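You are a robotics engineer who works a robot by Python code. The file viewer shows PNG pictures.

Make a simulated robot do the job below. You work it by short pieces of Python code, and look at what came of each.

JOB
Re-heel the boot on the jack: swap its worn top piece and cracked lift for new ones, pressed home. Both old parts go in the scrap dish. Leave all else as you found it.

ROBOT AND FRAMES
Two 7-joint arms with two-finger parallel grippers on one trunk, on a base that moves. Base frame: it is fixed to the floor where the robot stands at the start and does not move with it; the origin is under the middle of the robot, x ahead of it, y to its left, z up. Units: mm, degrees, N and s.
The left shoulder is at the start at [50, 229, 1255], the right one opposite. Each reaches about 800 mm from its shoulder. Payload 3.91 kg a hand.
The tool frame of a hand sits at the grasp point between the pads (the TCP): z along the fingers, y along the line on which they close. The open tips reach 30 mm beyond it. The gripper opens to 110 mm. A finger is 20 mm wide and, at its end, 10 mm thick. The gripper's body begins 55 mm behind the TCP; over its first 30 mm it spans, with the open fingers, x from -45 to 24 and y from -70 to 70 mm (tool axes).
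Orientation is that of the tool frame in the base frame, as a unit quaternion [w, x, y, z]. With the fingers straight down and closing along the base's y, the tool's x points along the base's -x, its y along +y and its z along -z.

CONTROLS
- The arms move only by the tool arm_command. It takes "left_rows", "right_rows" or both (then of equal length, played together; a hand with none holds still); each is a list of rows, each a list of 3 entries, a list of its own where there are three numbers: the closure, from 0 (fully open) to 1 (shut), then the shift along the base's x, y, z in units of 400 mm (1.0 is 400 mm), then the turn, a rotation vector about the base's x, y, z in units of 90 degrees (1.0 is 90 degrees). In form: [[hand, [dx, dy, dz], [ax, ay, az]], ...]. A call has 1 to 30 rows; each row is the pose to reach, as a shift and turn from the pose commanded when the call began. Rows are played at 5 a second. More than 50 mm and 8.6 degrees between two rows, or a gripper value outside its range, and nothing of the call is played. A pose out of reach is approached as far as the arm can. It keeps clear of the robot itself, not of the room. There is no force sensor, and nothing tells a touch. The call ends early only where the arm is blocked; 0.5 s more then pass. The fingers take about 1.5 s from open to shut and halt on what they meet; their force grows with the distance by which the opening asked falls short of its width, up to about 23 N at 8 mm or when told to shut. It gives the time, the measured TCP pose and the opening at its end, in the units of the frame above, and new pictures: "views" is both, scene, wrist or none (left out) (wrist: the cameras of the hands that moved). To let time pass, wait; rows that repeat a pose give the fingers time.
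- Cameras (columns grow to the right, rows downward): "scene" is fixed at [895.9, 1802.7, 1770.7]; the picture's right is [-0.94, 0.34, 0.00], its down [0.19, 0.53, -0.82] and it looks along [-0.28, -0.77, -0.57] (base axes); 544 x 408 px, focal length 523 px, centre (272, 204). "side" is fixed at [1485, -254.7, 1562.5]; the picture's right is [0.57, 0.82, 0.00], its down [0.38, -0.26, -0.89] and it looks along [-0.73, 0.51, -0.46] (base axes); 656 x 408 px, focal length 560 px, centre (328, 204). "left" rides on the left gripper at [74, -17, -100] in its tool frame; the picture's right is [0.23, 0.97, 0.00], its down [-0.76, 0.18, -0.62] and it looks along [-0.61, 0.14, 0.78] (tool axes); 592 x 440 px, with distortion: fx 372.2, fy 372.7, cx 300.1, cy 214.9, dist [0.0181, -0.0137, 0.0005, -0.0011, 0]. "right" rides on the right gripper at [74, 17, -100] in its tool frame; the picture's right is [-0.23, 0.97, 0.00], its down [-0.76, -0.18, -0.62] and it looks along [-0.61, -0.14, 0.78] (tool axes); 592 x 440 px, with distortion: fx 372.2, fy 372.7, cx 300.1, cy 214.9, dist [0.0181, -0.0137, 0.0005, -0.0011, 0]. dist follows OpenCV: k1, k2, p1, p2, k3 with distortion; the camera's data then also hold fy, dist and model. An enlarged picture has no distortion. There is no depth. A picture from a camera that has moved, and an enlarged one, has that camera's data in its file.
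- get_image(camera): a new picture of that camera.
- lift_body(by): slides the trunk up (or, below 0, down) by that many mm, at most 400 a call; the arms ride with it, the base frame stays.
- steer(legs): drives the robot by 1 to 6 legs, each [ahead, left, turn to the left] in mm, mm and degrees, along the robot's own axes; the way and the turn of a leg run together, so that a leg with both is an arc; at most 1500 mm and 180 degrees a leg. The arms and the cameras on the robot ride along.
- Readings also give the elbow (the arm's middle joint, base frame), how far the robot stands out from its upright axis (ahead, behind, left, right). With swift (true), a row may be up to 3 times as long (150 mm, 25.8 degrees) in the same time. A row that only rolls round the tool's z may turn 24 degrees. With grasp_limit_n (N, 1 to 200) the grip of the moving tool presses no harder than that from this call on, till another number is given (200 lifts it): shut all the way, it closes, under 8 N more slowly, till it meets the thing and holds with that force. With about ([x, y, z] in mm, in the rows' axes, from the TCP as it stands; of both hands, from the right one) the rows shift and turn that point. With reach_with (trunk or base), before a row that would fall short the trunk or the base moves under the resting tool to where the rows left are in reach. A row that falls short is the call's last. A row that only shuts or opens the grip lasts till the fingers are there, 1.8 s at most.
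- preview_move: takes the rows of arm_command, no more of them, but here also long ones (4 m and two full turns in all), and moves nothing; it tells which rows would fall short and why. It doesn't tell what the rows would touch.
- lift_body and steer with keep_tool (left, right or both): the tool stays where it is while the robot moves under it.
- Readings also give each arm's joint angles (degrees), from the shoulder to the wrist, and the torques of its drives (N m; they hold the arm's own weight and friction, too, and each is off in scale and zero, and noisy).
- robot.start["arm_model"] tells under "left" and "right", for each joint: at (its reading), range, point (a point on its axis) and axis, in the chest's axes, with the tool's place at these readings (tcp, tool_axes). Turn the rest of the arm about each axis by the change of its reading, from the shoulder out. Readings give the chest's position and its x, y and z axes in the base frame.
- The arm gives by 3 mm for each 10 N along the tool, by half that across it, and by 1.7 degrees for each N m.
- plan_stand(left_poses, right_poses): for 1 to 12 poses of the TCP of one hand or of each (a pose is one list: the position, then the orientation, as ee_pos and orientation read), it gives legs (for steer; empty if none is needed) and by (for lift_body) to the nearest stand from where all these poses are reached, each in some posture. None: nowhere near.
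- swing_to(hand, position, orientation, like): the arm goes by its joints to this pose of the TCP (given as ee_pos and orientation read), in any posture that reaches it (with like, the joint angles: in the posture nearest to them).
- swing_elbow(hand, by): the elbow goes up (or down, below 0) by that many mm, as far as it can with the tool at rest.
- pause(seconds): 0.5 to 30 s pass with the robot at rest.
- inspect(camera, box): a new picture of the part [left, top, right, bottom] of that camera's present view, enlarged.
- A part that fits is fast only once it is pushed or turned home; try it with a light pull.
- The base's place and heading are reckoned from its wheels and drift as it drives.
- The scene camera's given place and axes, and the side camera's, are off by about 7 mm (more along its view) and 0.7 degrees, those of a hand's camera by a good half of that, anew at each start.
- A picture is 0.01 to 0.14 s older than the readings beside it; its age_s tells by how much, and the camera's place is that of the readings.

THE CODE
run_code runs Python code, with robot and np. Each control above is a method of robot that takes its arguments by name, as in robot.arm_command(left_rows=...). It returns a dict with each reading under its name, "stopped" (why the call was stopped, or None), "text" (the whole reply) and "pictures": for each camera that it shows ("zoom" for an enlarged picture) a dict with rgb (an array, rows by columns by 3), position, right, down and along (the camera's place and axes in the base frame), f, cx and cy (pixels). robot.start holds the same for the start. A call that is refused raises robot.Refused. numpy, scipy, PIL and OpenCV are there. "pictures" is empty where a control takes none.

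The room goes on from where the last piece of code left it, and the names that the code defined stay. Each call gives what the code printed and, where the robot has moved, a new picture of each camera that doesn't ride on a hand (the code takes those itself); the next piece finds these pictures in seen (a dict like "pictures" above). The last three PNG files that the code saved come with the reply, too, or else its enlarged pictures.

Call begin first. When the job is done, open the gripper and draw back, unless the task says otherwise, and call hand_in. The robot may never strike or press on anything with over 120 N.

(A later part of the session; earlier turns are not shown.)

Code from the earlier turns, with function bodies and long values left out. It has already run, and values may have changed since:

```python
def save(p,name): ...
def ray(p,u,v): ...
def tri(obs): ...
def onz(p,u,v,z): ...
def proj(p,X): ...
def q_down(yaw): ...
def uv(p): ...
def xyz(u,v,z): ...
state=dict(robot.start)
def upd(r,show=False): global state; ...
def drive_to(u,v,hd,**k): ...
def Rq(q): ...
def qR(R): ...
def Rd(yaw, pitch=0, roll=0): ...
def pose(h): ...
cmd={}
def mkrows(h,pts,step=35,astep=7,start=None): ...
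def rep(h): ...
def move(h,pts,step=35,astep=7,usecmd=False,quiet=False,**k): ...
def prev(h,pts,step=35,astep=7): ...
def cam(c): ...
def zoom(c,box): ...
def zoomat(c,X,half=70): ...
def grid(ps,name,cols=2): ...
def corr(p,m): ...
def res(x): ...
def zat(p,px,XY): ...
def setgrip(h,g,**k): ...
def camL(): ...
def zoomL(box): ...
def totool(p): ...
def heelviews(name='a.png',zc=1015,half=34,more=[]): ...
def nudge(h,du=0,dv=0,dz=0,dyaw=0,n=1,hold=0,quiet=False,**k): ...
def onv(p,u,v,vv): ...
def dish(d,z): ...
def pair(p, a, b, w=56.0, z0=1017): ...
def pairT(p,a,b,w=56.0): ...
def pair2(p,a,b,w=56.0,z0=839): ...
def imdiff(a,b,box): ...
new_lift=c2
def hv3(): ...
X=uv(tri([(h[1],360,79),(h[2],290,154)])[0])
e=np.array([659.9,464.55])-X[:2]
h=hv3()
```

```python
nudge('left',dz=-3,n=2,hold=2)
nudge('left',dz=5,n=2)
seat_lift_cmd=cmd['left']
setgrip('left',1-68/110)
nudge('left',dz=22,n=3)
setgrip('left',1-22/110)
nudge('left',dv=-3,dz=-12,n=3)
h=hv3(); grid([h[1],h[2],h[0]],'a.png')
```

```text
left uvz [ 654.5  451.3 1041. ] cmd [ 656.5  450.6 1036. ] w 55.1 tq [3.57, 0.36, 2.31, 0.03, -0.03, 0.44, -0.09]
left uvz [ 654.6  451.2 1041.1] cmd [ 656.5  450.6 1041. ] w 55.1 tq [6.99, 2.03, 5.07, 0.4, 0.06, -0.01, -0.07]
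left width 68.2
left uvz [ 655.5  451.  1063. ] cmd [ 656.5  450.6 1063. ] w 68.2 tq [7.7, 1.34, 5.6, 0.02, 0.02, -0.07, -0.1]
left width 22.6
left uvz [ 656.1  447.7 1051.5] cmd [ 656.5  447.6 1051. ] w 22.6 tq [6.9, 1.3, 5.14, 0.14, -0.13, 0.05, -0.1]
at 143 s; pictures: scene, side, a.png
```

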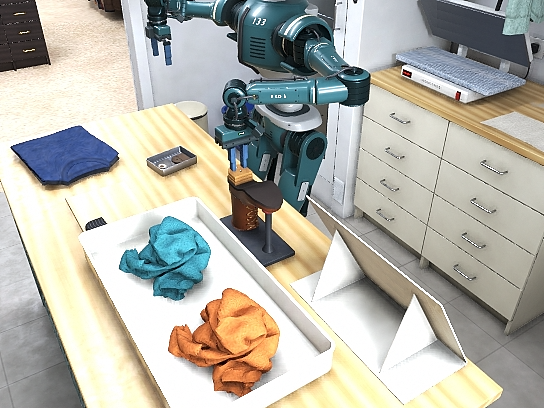

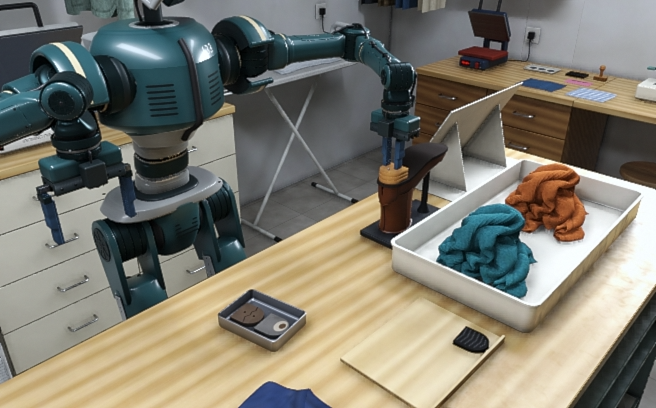

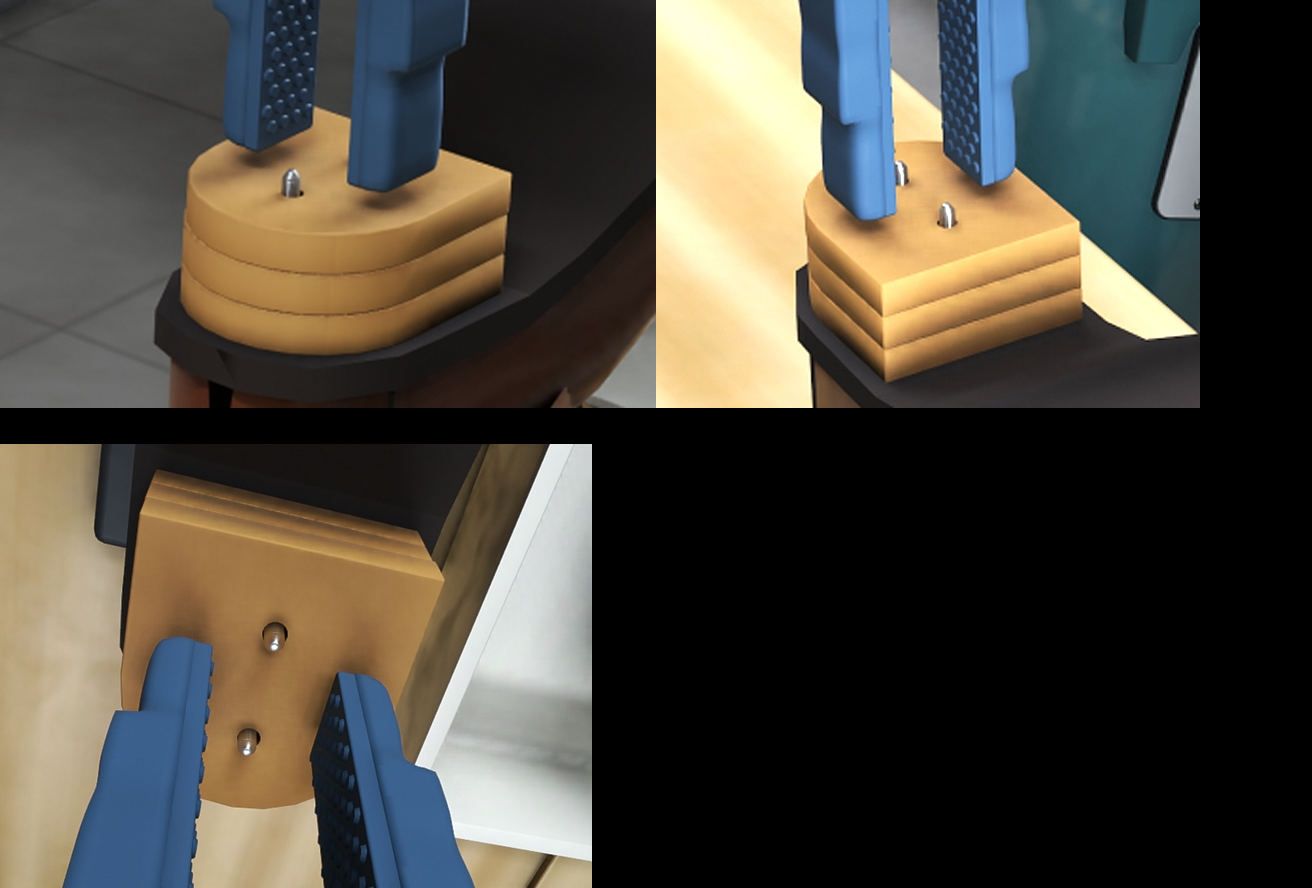

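```python
for dz in (-4,-4,-4,-3): nudge('left',dz=dz,n=2,hold=1)
h=hv3()
nudge('left',dz=15,n=4)
nudge('left',dz=50,n=3)
setgrip('left',1-68/110)
h2=hv3(); grid([h[1],h[2],h2[1],h2[2]],'a.png')
```

```text
left uvz [ 655.6  447.3 1047.2] cmd [ 656.5  447.6 1047. ] w 22.6 tq [7.25, 1.29, 5.42, 0.24, -0.09, 0.05, -0.07]
left uvz [ 655.7  448.8 1046.7] cmd [ 656.5  447.6 1043. ] w 22.6 tq [5.34, 1.97, 3.66, 0.13, 0.0, -0.24, -0.05]
left uvz [ 655.6  448.7 1046.7] cmd [ 656.5  447.6 1039. ] w 22.6 tq [2.78, 1.48, 1.61, 0.22, -0.02, 0.17, -0.09]
left uvz [ 655.7  448.6 1046.6] cmd [ 656.5  447.6 1036. ] w 22.6 tq [1.23, -0.51, 0.16, -0.22, -0.02, 0.67, -0.08]
left uvz [ 655.5  448.5 1051.3] cmd [ 656.5  447.6 1051. ] w 22.6 tq [7.53, 2.0, 5.55, 0.3, 0.01, -0.05, -0.09]
left uvz [ 654.6  449.2 1101. ] cmd [ 656.5  447.6 1101. ] w 22.6 tq [6.88, 0.21, 5.32, -0.6, -0.03, 0.04, -0.07]
left width 67.8
at 149 s; pictures: scene, side, a.png
```

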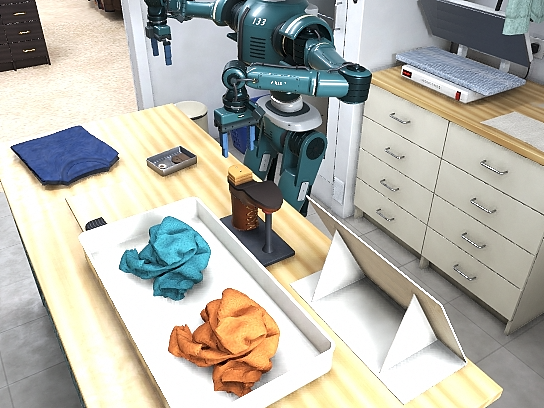

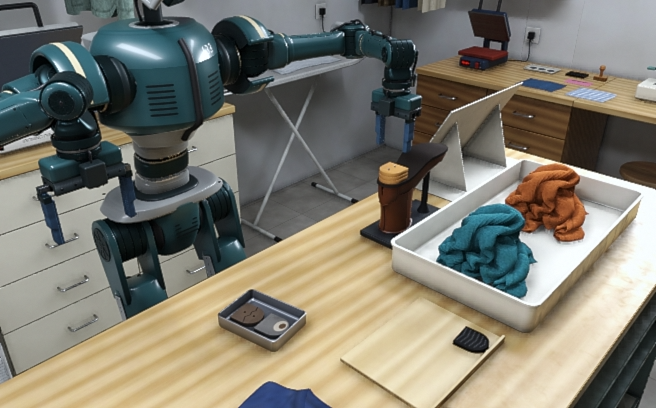

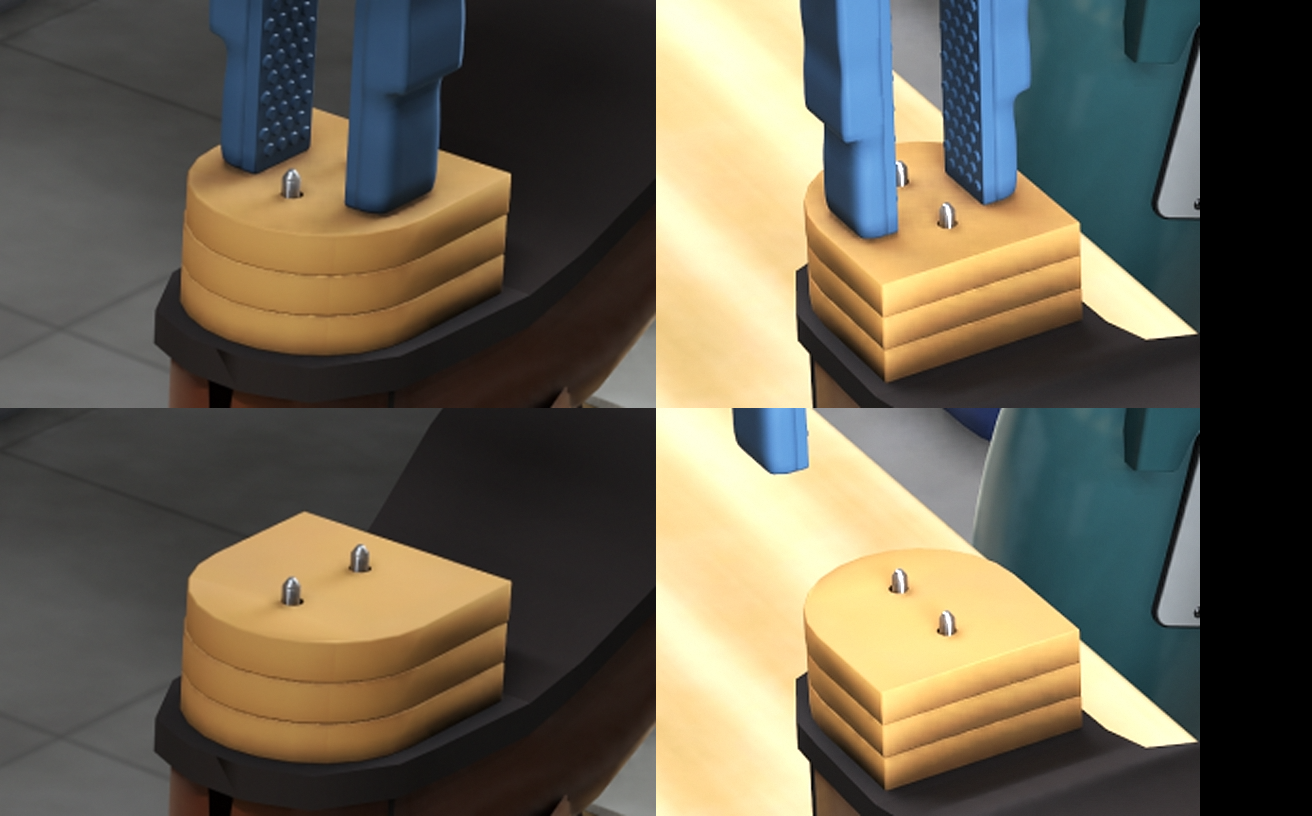

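```python
move('left',[(xyz(700,280,1120),Rd(-30)),(xyz(800,220,1040),Rd(0,15)),(xyz(950,225,950),Rd(4,35))])
print(uv(np.array(state['left_elbow'])),state['chest position'])
r=upd(robot.lift_body(by=-100,keep_tool='left')); print(r['stopped'],state['chest position'],uv(np.array(state['left_elbow'])))
prev('left',[(xyz(1003,234,882),Rd(4,35)),(xyz(1007,234,859),None)])
move('left',[(xyz(1000,234,884),Rd(4,35))],step=20); print(uv(np.array(state['left_elbow'])),state['chest position'])
T1=zoomL([180,30,460,240]); a=zoomat('side',xyz(1020,234,845),30); grid([T1,a],'a.png')
```

```text
left uvz [950.3 225.6 949.7] yaw 4.3 zdir [ 0.572  0.038 -0.819] w 67.8 q [73.7, 20.1, -90.9, 58.2, 50.8, -53.3, 56.8] t 153.5
[ 604.609  383.083 1180.4  ] [247.3, 126.2, 1261.9]
None [247.4, 125.3, 1163.5] [ 611.237  405.693 1129.   ]
every row is in reach
left uvz [1001.9  232.   882.6] yaw 3.7 zdir [ 0.568  0.041 -0.822] w 67.8 q [76.5, 10.0, -86.4, 35.1, 59.9, -50.8, 38.3] t 157.0
[ 618.608  334.732 1095.8  ] [247.3, 125.2, 1163.7]
at 157 s; pictures: scene, side, a.png
```

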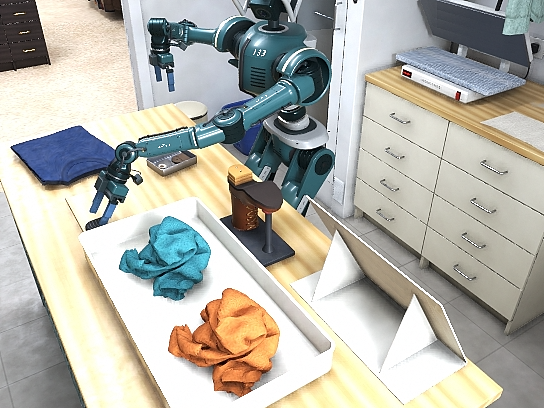

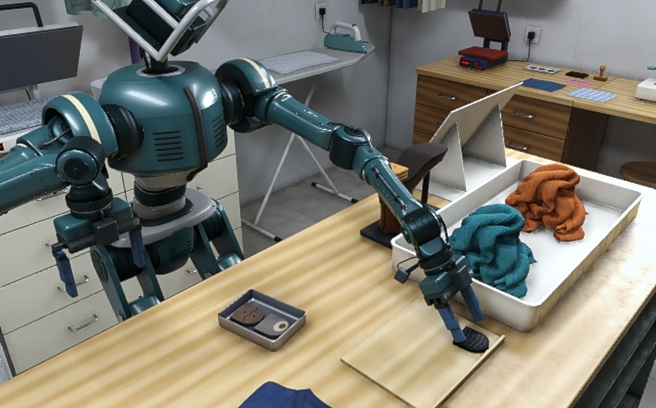

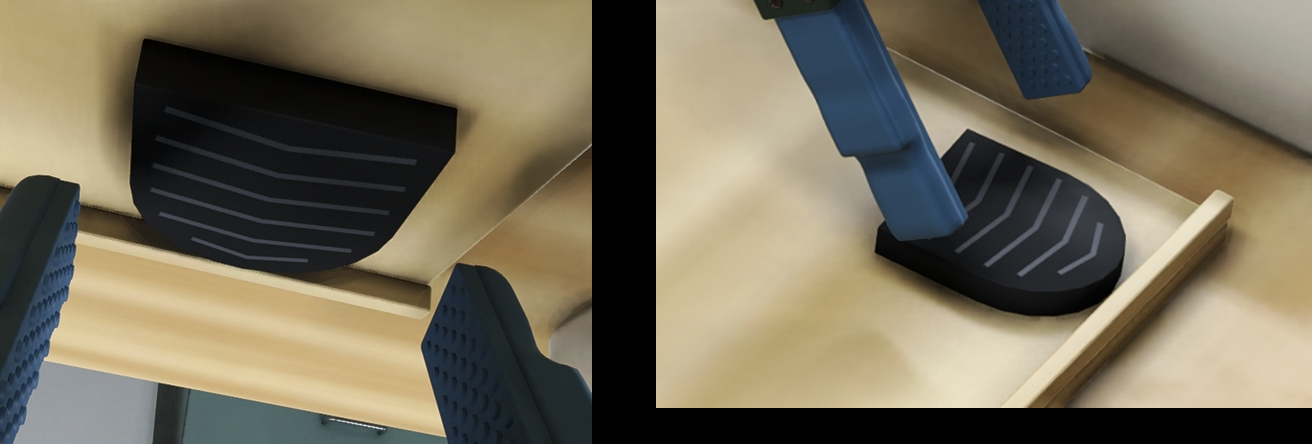

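```python
mt,at=pair2(T1,(135,82),(456,152)); mb,ab=pair2(T1,(144,38),(457,109)); print(mt,at,mb,ab)
t,R=pose('left'); C=uv(t+R.apply([10,0,30])); print('corner',C)
ang=np.radians((at+ab)/2); tgt=np.array([mb[0]+18*np.cos(ang),mb[1]+18*np.sin(ang),829.5]); e=tgt-C; print(e)
nudge('left',du=float(e[0]),dv=float(e[1]),dz=float(e[2]+9),dyaw=float(np.degrees(ang)-3.7),n=3)
nudge('left',dz=-6,n=2)
t,R=pose('left'); print([uv(t+R.apply([10,y,30])).round(1) for y in (-34,34)],uv(np.array(state['left_elbow'])))
a=zoomat('side',xyz(1020,234,840),22); grid([zoomL([160,30,480,270]),a],'a.png')
```

```text
[997.48 229.99 836.8 ] 4.35 [998.   230.03 827.51] 4.27
corner [1010.678  232.77   852.241]
[  5.271  -1.387 -22.741]
left uvz [1007.   230.8  867.4] cmd [1005.3  232.6  870.3] w 67.8 tq [16.79, 0.22, 2.45, 0.7, -0.27, 0.5, -0.03]
left uvz [1005.6  231.8  862.3] cmd [1005.3  232.6  864.3] w 67.8 tq [16.65, -0.24, 2.57, 0.45, -0.18, 0.53, -0.12]
[array([1017.1,  198.9,  831.7]), array([1011.8,  266.7,  832.2])] [ 615.649  313.478 1084.7  ]
at 159 s; pictures: scene, side, a.png
```

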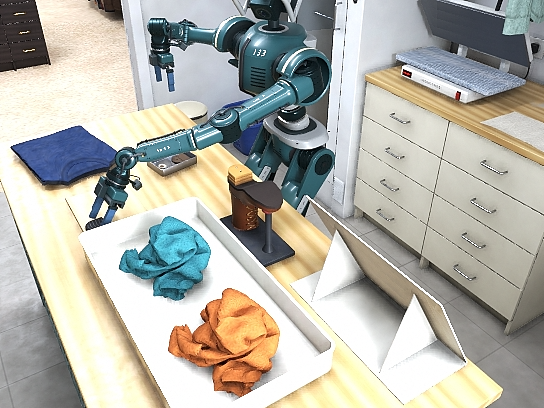

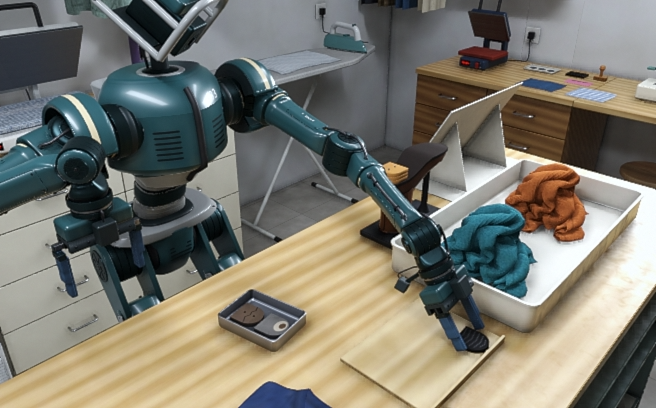

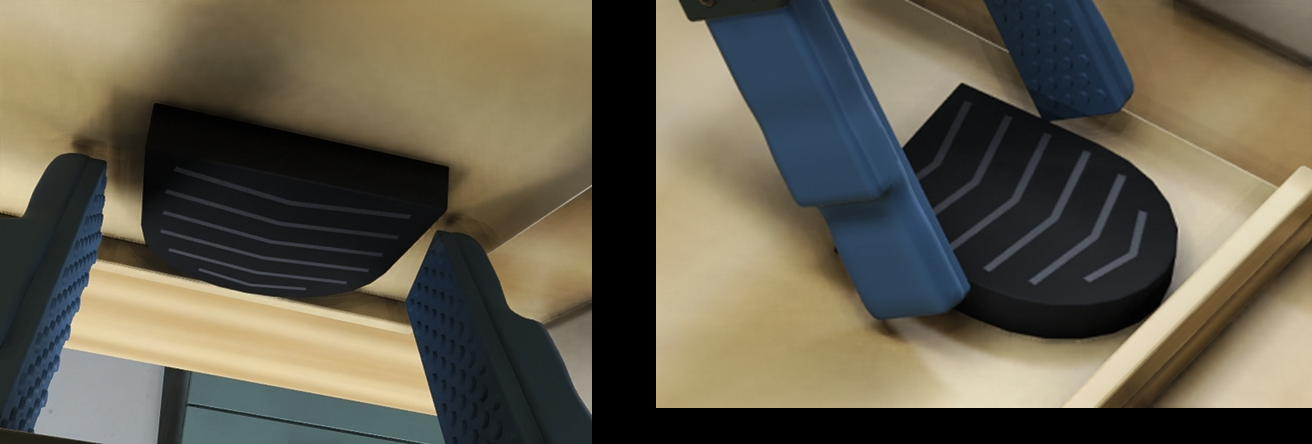

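```python
nudge('left',dz=-3,du=1,dv=0.6,n=2)
a=zoomat('side',xyz(1020,234,840),22)
setgrip('left',1.0); g0=zoomL([160,30,480,270]); pick_pose=pose('left'); print(state['left_joint torques'],uv(pick_pose[0]))
nudge('left',du=-6,dz=22,n=4)
g1=zoomL([160,30,480,270]); b=zoomat('side',xyz(1015,234,850),30)
grid([a,g0,b,g1],'a.png')
```

```text
left uvz [1007.3  232.4  859.9] cmd [1006.3  233.2  861.3] w 68.1 tq [15.6, 1.28, 1.98, 0.66, -0.33, 0.19, -0.07]
left width 55.1
[16.26, 0.77, 2.39, 0.46, -0.24, 0.37, -0.14] [1006.381  234.012  859.4  ]
left uvz [1001.   232.1  881. ] cmd [1000.3  233.2  883.3] w 55.1 tq [17.03, 0.72, 3.24, 0.49, -0.22, 0.47, -0.09]
at 162 s; pictures: scene, side, a.png
```

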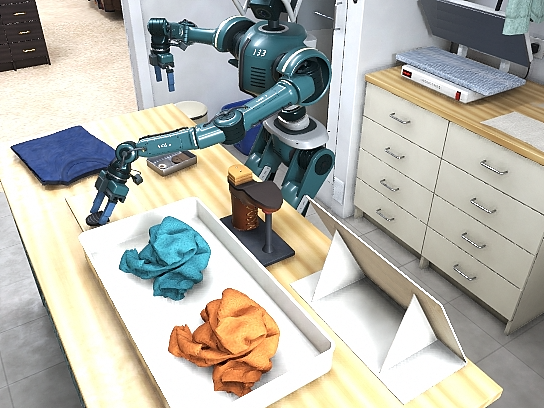

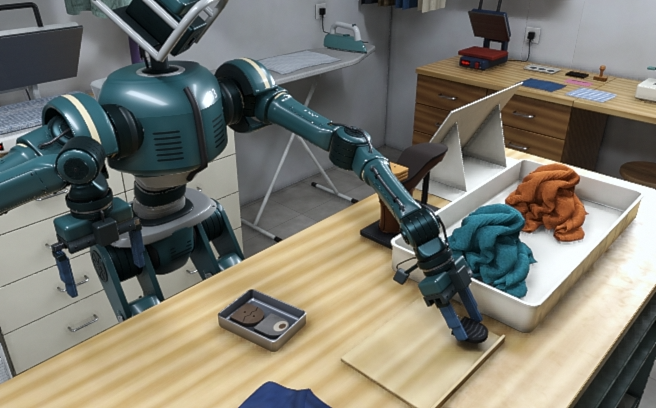

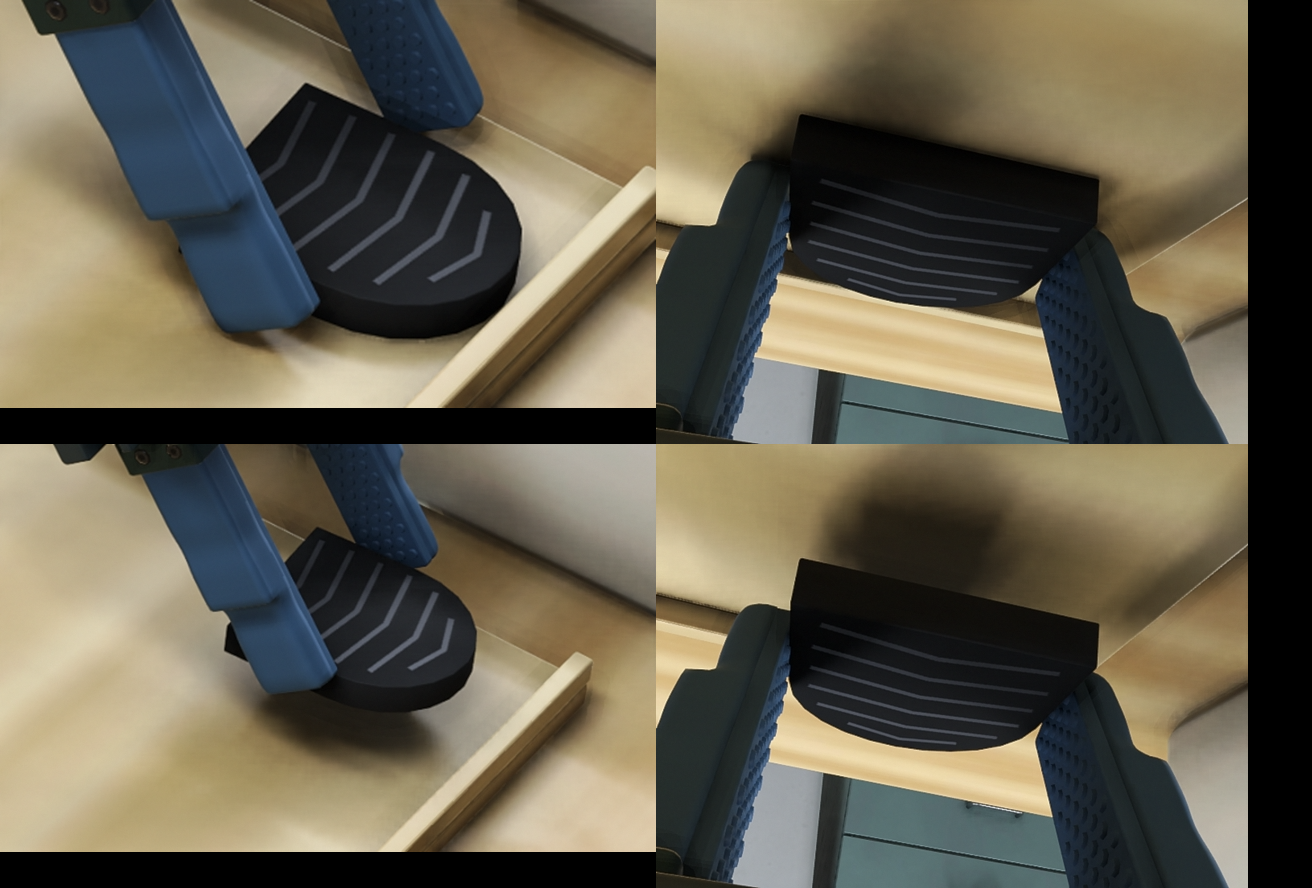

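```python
move('left',[(xyz(960,190,950),None)]); print(uv(np.array(state['left_elbow'])))
r=upd(robot.lift_body(by=100,keep_tool='left')); print(r['stopped'],state['chest position'],uv(np.array(state['left_elbow'])))
move('left',[(xyz(780,160,910),Rd(0,35))]); print(uv(np.array(state['left_elbow'])))
move('left',[(xyz(775,160,864),Rd(0,35))],step=15); print(uv(np.array(state['left_elbow'])),state['left_joint torques'])
d=uv(pose('left')[0])[2]
nudge('left',dz=float(854.5-d),n=3)
b=zoomat('side',xyz(790,160,830),22); grid([zoomL([160,30,480,270]),b],'a.png')
```

```text
left uvz [961.4 190.2 950.2] yaw 4.6 zdir [ 0.573  0.051 -0.818] w 55.0 q [82.3, 16.8, -87.7, 59.4, 55.3, -64.0, 54.7] t 163.6
[ 617.786  370.207 1125.5  ]
None [248.0, 126.1, 1262.9] [ 615.707  348.762 1179.3  ]
left uvz [779.3 158.8 910.1] yaw 0.2 zdir [ 0.572 -0.001 -0.82 ] w 55.0 q [68.0, 28.9, -99.0, 99.0, 30.8, -68.5, 87.0] t 168.0
[ 577.403  434.698 1155.7  ]
left uvz [775.9 160.7 865.1] yaw 0.2 zdir [ 0.572 -0.001 -0.82 ] w 55.0 q [62.8, 27.3, -100.1, 93.6, 25.6, -64.4, 88.4] t 169.3
[ 567.602  422.493 1129.7  ] [11.7, -0.08, 5.16, 1.86, -0.54, 0.08, -0.07]
left uvz [775.7 160.6 853.1] cmd [775.  160.  853.4] w 55.0 tq [11.61, 0.78, 4.85, 2.21, -0.64, 0.05, -0.05]
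at 170 s; pictures: scene, side, a.png
```

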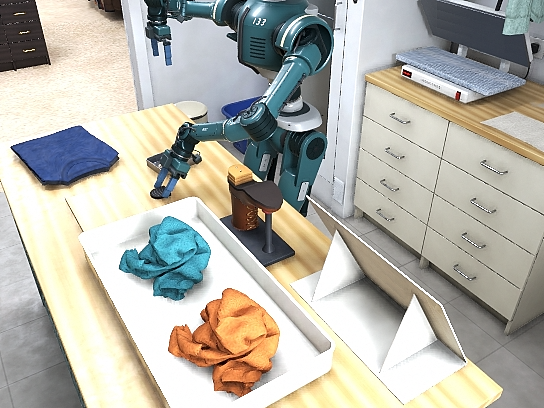

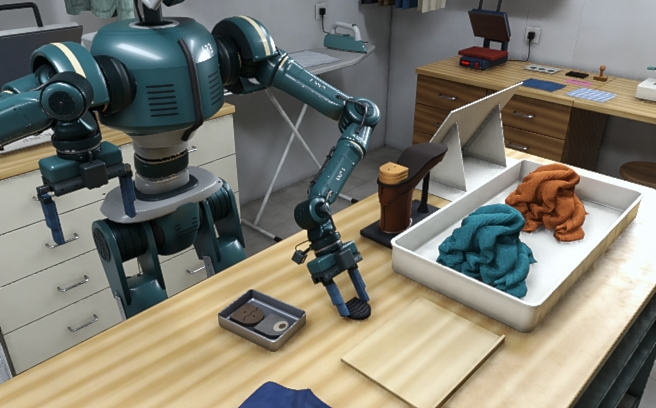

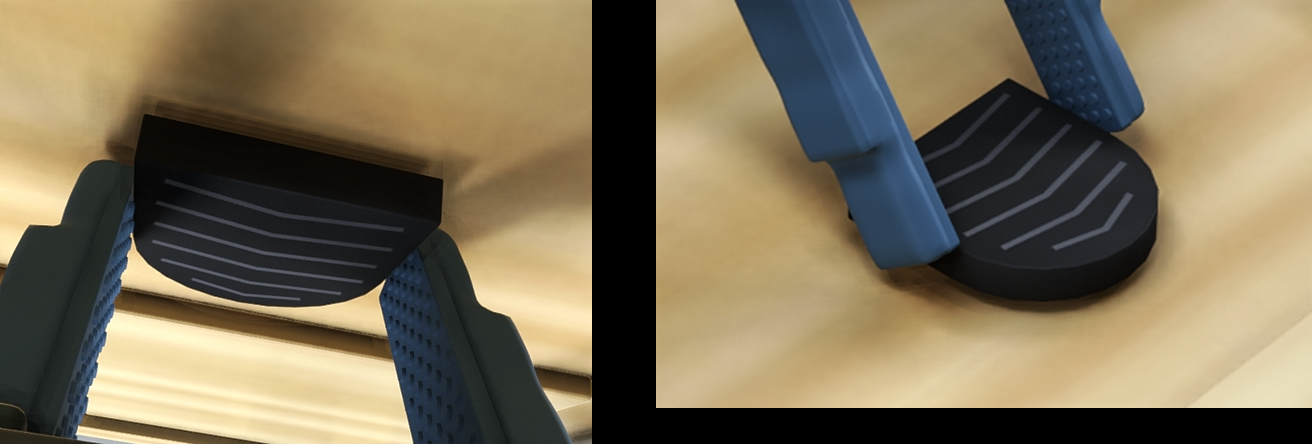

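```python
nudge('left',dz=-2.7); a=zoomL([160,30,480,270])
setgrip('left',1-70/110); b=zoomL([160,30,480,270])
nudge('left',dz=28,n=3)
move('left',[(xyz(790,159,882),Rd(0))],step=15)
c=zoomL([200,30,440,250]); d=zoomat('side',xyz(790,160,830),24)
grid([a,b,c,d],'a.png')
```

```text
left uvz [775.7 161.  850.7] cmd [775.  160.  850.7] w 55.0 tq [11.78, 0.18, 5.14, 2.08, -0.58, -0.04, -0.04]
left width 70.3
left uvz [775.6 160.4 878.6] cmd [775.  160.  878.7] w 70.3 tq [12.09, 0.75, 5.24, 2.16, -0.49, -0.05, -0.13]
left uvz [790.  158.5 882.5] yaw 0.1 zdir [-0.009 -0.009 -1.   ] w 70.3 q [69.0, 18.0, -91.8, 67.8, 74.8, -74.9, 52.0] t 173.8
at 174 s; pictures: scene, side, a.png
```

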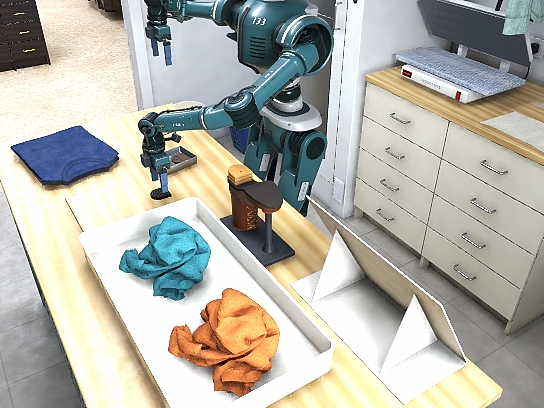

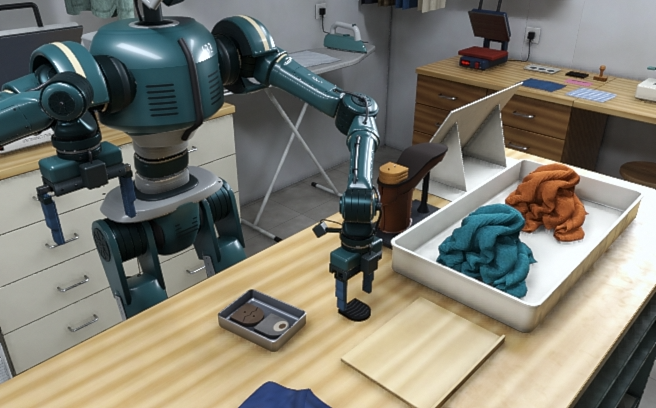

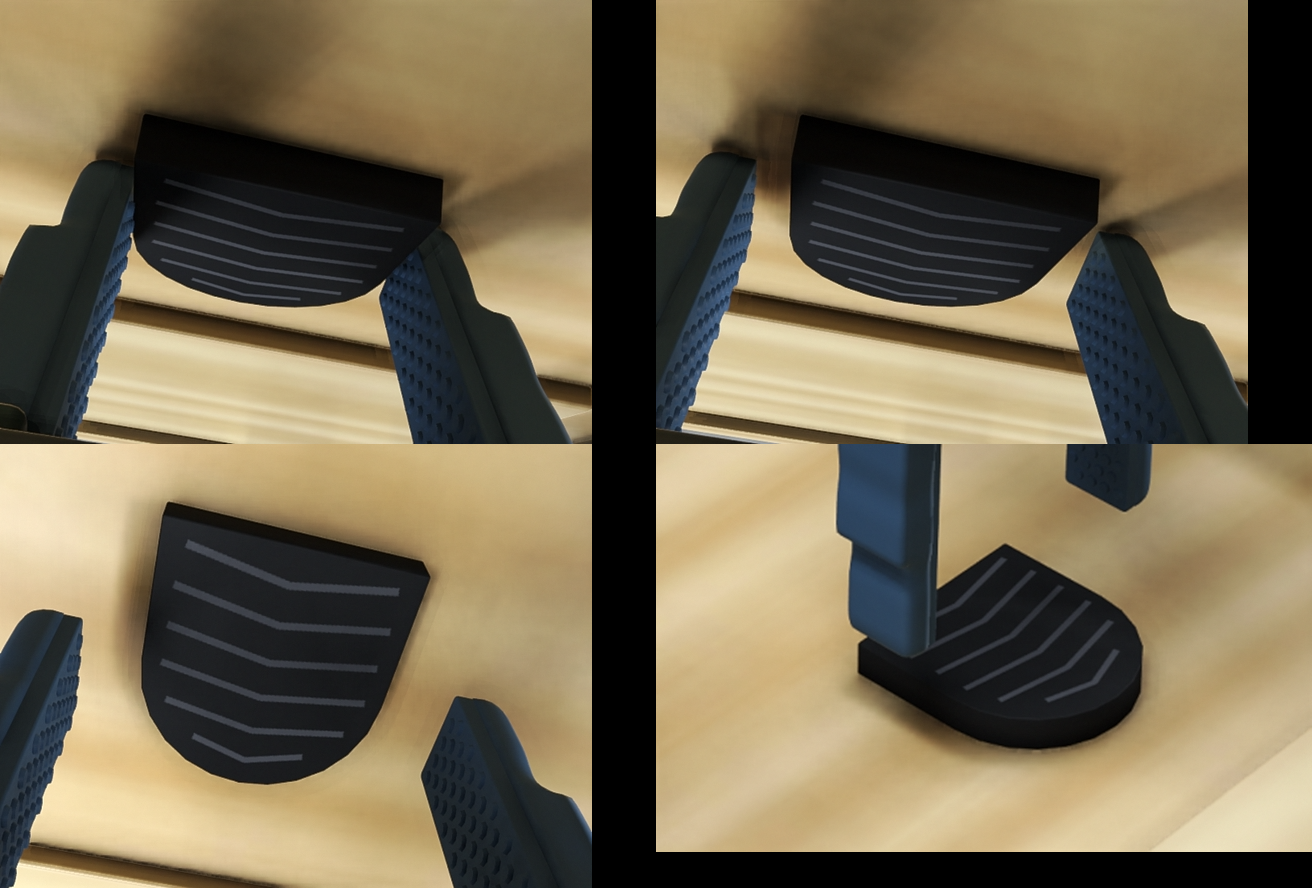

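```python
m,an=pairT(c,(163,69),(430,133)); print(m,an,pair2(c,(163,69),(430,133),z0=830))
e=m-np.array([27.14,-0.3,28.1]); print(e)
nudge('left',du=float(-e[0]),dv=float(e[1]),dz=-18,dyaw=float(-an*0),n=3)
nudge('left',dz=-9,n=3)
c=zoomL([200,30,440,250]); d=zoomat('side',xyz(790,160,830),20)
grid([new_lift,c,d],'a.png')
```

```text
[24.39  1.86 55.73] -0.22 (array([765.21, 159.82, 826.8 ]), 0.04)
[-2.75  2.16 27.63]
left uvz [792.1 160.4 865. ] cmd [792.8 161.2 864. ] w 70.3 tq [13.49, -0.39, 4.63, 0.98, -0.09, 0.09, -0.09]
left uvz [793.2 161.  855.8] cmd [792.8 161.2 855. ] w 70.3 tq [13.84, -0.33, 4.46, 1.14, -0.06, 0.12, -0.1]
at 176 s; pictures: scene, side, a.png
```

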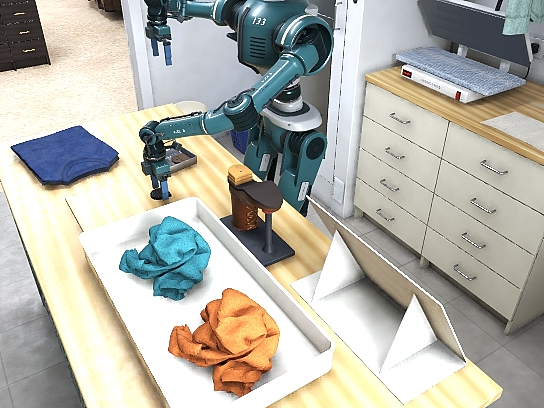

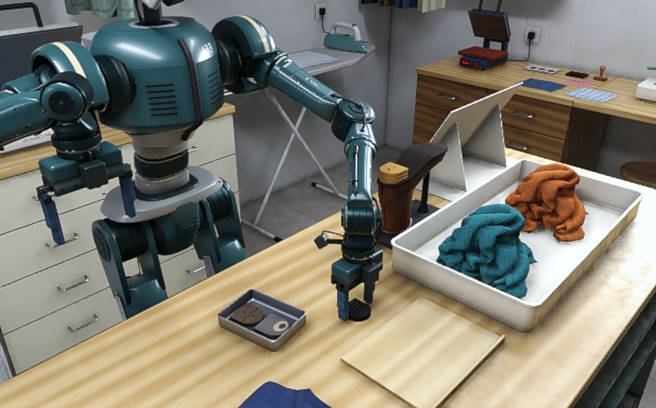

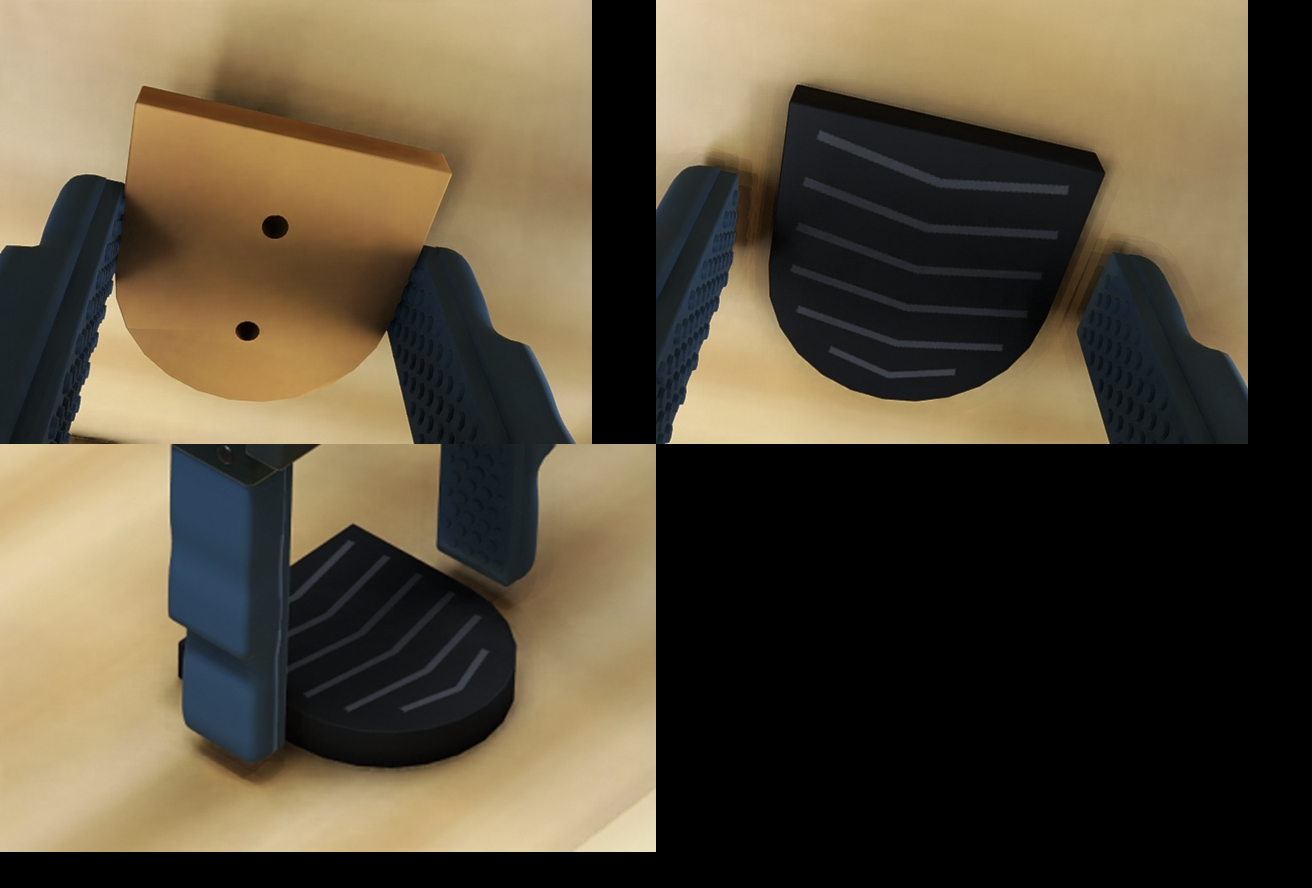

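```python
nudge('left',dz=-1.2,dv=-0.4,hold=1)
setgrip('left',1.0); print(state['left_joint torques'])
nudge('left',dz=30,n=3)
new_top=zoomL([200,30,440,250])
move('left',[(xyz(770,170,1000),None),(xyz(700,260,1110),Rd(-30)),(xyz(655,451,1110),Rd(-89.8))])
move('left',[(xyz(655,451,1075),Rd(-89.8))],step=12)
move('left',[(xyz(655,451,1061),Rd(-89.8))],step=5)
h=hv3(); grid([h[1],h[2],h[0],new_top],'a.png')
```

```text
left uvz [793.7 161.3 854.2] cmd [792.7 160.8 853.8] w 70.3 tq [13.71, -0.35, 4.38, 1.06, -0.05, 0.04, -0.1]
left width 55.1
[13.86, 0.22, 4.48, 1.23, 0.01, 0.02, -0.09]
left uvz [792.5 160.6 883.5] cmd [792.7 160.8 883.8] w 55.1 tq [14.85, -0.28, 5.29, 0.93, 0.09, -0.11, -0.14]
left uvz [ 654.2  451.9 1109.7] yaw -90.0 zdir [ 0.  0. -1.] w 55.1 q [86.1, 79.2, -78.7, 112.7, 92.2, -97.1, -56.3] t 182.5
left uvz [ 655.5  451.  1075.7] yaw -89.9 zdir [ 0.  0. -1.] w 55.1 q [81.9, 79.4, -80.7, 113.0, 89.2, -91.8, -56.4] t 183.5
left uvz [ 655.5  450.  1061.6] yaw -89.9 zdir [ 0.  0. -1.] w 55.1 q [80.2, 79.3, -81.5, 113.0, 87.9, -89.7, -56.3] t 184.5
at 185 s; pictures: scene, side, a.png
```

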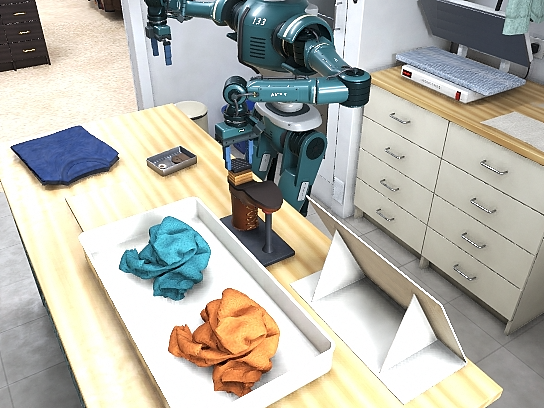

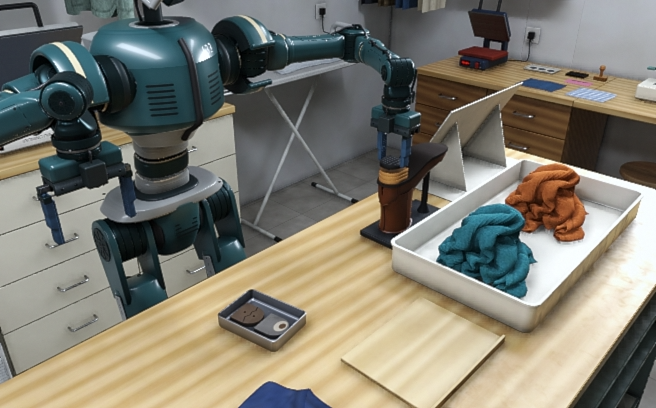

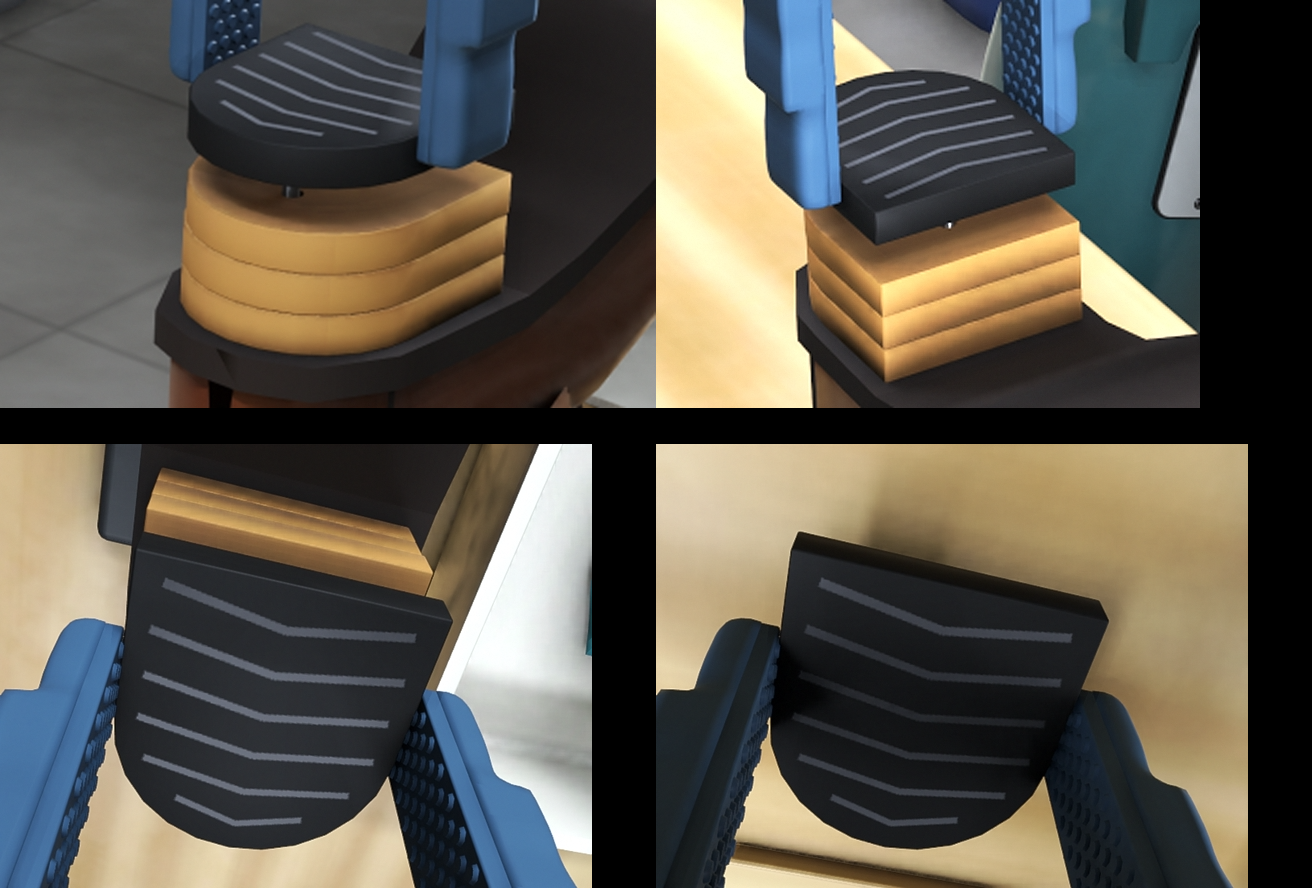

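```python
s_,c_=h[1],h[2]
print('held -u',uv(tri([(s_,306,24),(c_,419,152)])[0]),'+u',uv(tri([(s_,515,92),(c_,219,212)])[0]))
print('lift -u',uv(tri([(s_,305,104),(c_,424,221)])[0]),'+u',uv(tri([(s_,511,173),(c_,227,284)])[0]))
print('base +u',uv(tri([(s_,507,213),(c_,228,318)])[0]))
print('wrist held',pairT(h[0],(135,105),(453,177)),'lift',pairT(h[0],(147,66),(434,130)))
```

```text
held -u [ 632.086  480.201 1036.207] +u [ 687.895  480.036 1036.543]
lift -u [ 631.955  481.532 1016.995] +u [ 687.372  481.676 1016.999]
base +u [ 687.329  481.601 1007.451]
wrist held (array([26.31,  0.63, 27.11]), -0.03) lift (array([27.15,  0.38, 46.18]), 0.59)
at 185 s; pictures: none, as the robot has not moved
```

```python
nudge('left',du=-0.3,dv=1.2,dyaw=0.4,dz=-1,hold=1)
for dz in (-2,-2,-2): nudge('left',dz=dz,n=2)
h=hv3(); grid([h[1],h[2],h[0]],'a.png')
```

```text
left uvz [ 655.2  453.1 1059.4] cmd [ 654.7  452.2 1060. ] w 55.1 tq [7.91, 1.74, 6.01, 0.36, 0.04, -0.11, -0.06]
left uvz [ 655.3  451.7 1059.6] cmd [ 654.7  452.2 1058. ] w 55.1 tq [7.05, 1.58, 5.42, -0.26, -0.05, 0.01, -0.07]
left uvz [ 655.6  451.8 1056.6] cmd [ 654.7  452.2 1056. ] w 55.1 tq [7.13, 1.78, 5.43, -0.15, -0.1, 0.04, -0.06]
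left uvz [ 654.9  450.9 1053.8] cmd [ 654.7  452.2 1054. ] w 55.1 tq [7.06, 2.28, 5.6, 0.19, -0.1, 0.04, -0.08]
at 187 s; pictures: scene, side, a.png
```

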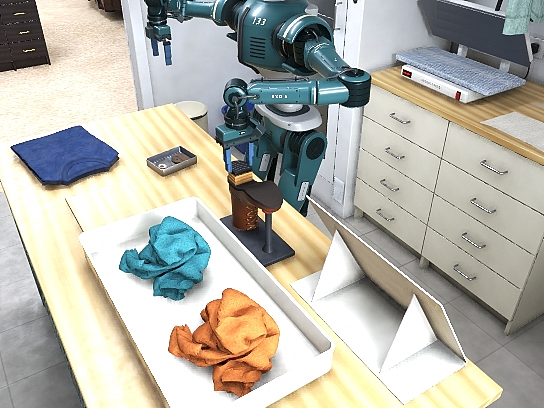

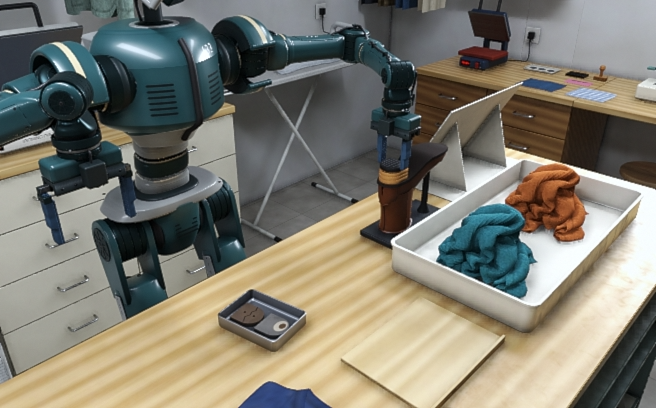

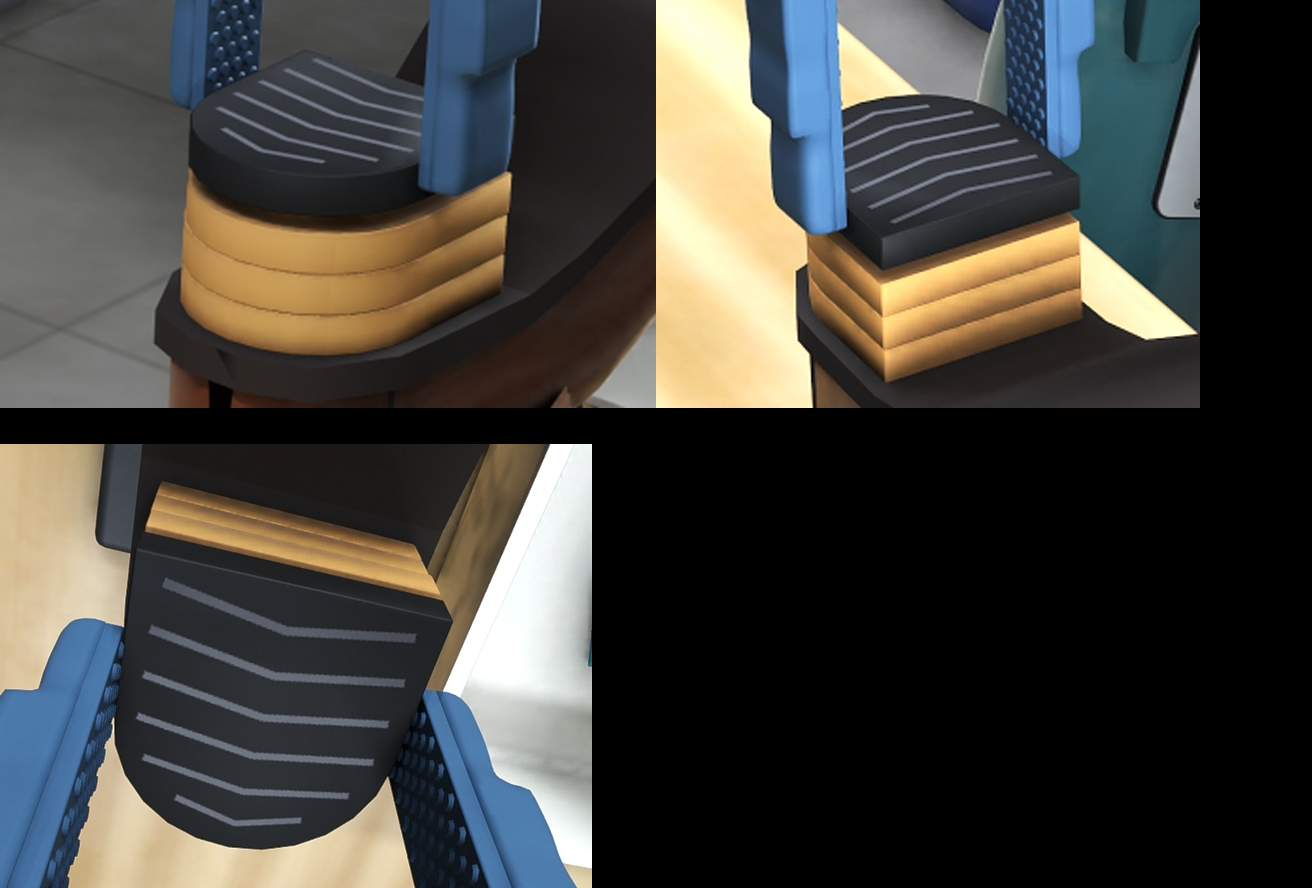

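```python
for dz in (-2,-2,-2,-2): nudge('left',dz=dz,n=2,hold=1)
h=hv3(); grid([h[1],h[2],h[0]],'a.png')
```

```text
left uvz [ 655.   452.3 1052.2] cmd [ 654.7  452.2 1052. ] w 55.1 tq [7.15, 2.01, 5.51, -0.03, -0.09, 0.07, -0.07]
left uvz [ 655.   452.3 1050.8] cmd [ 654.7  452.2 1050. ] w 55.1 tq [6.92, 1.84, 5.34, -0.25, -0.08, -0.12, -0.02]
left uvz [ 655.1  452.1 1051.1] cmd [ 654.7  452.2 1048. ] w 55.1 tq [5.64, 2.53, 4.14, 0.58, -0.14, 0.36, -0.08]
left uvz [ 655.   452.1 1051.1] cmd [ 654.7  452.2 1046. ] w 55.1 tq [3.8, 1.01, 2.8, -0.25, 0.03, 0.21, -0.09]
at 190 s; pictures: scene, side, a.png
```

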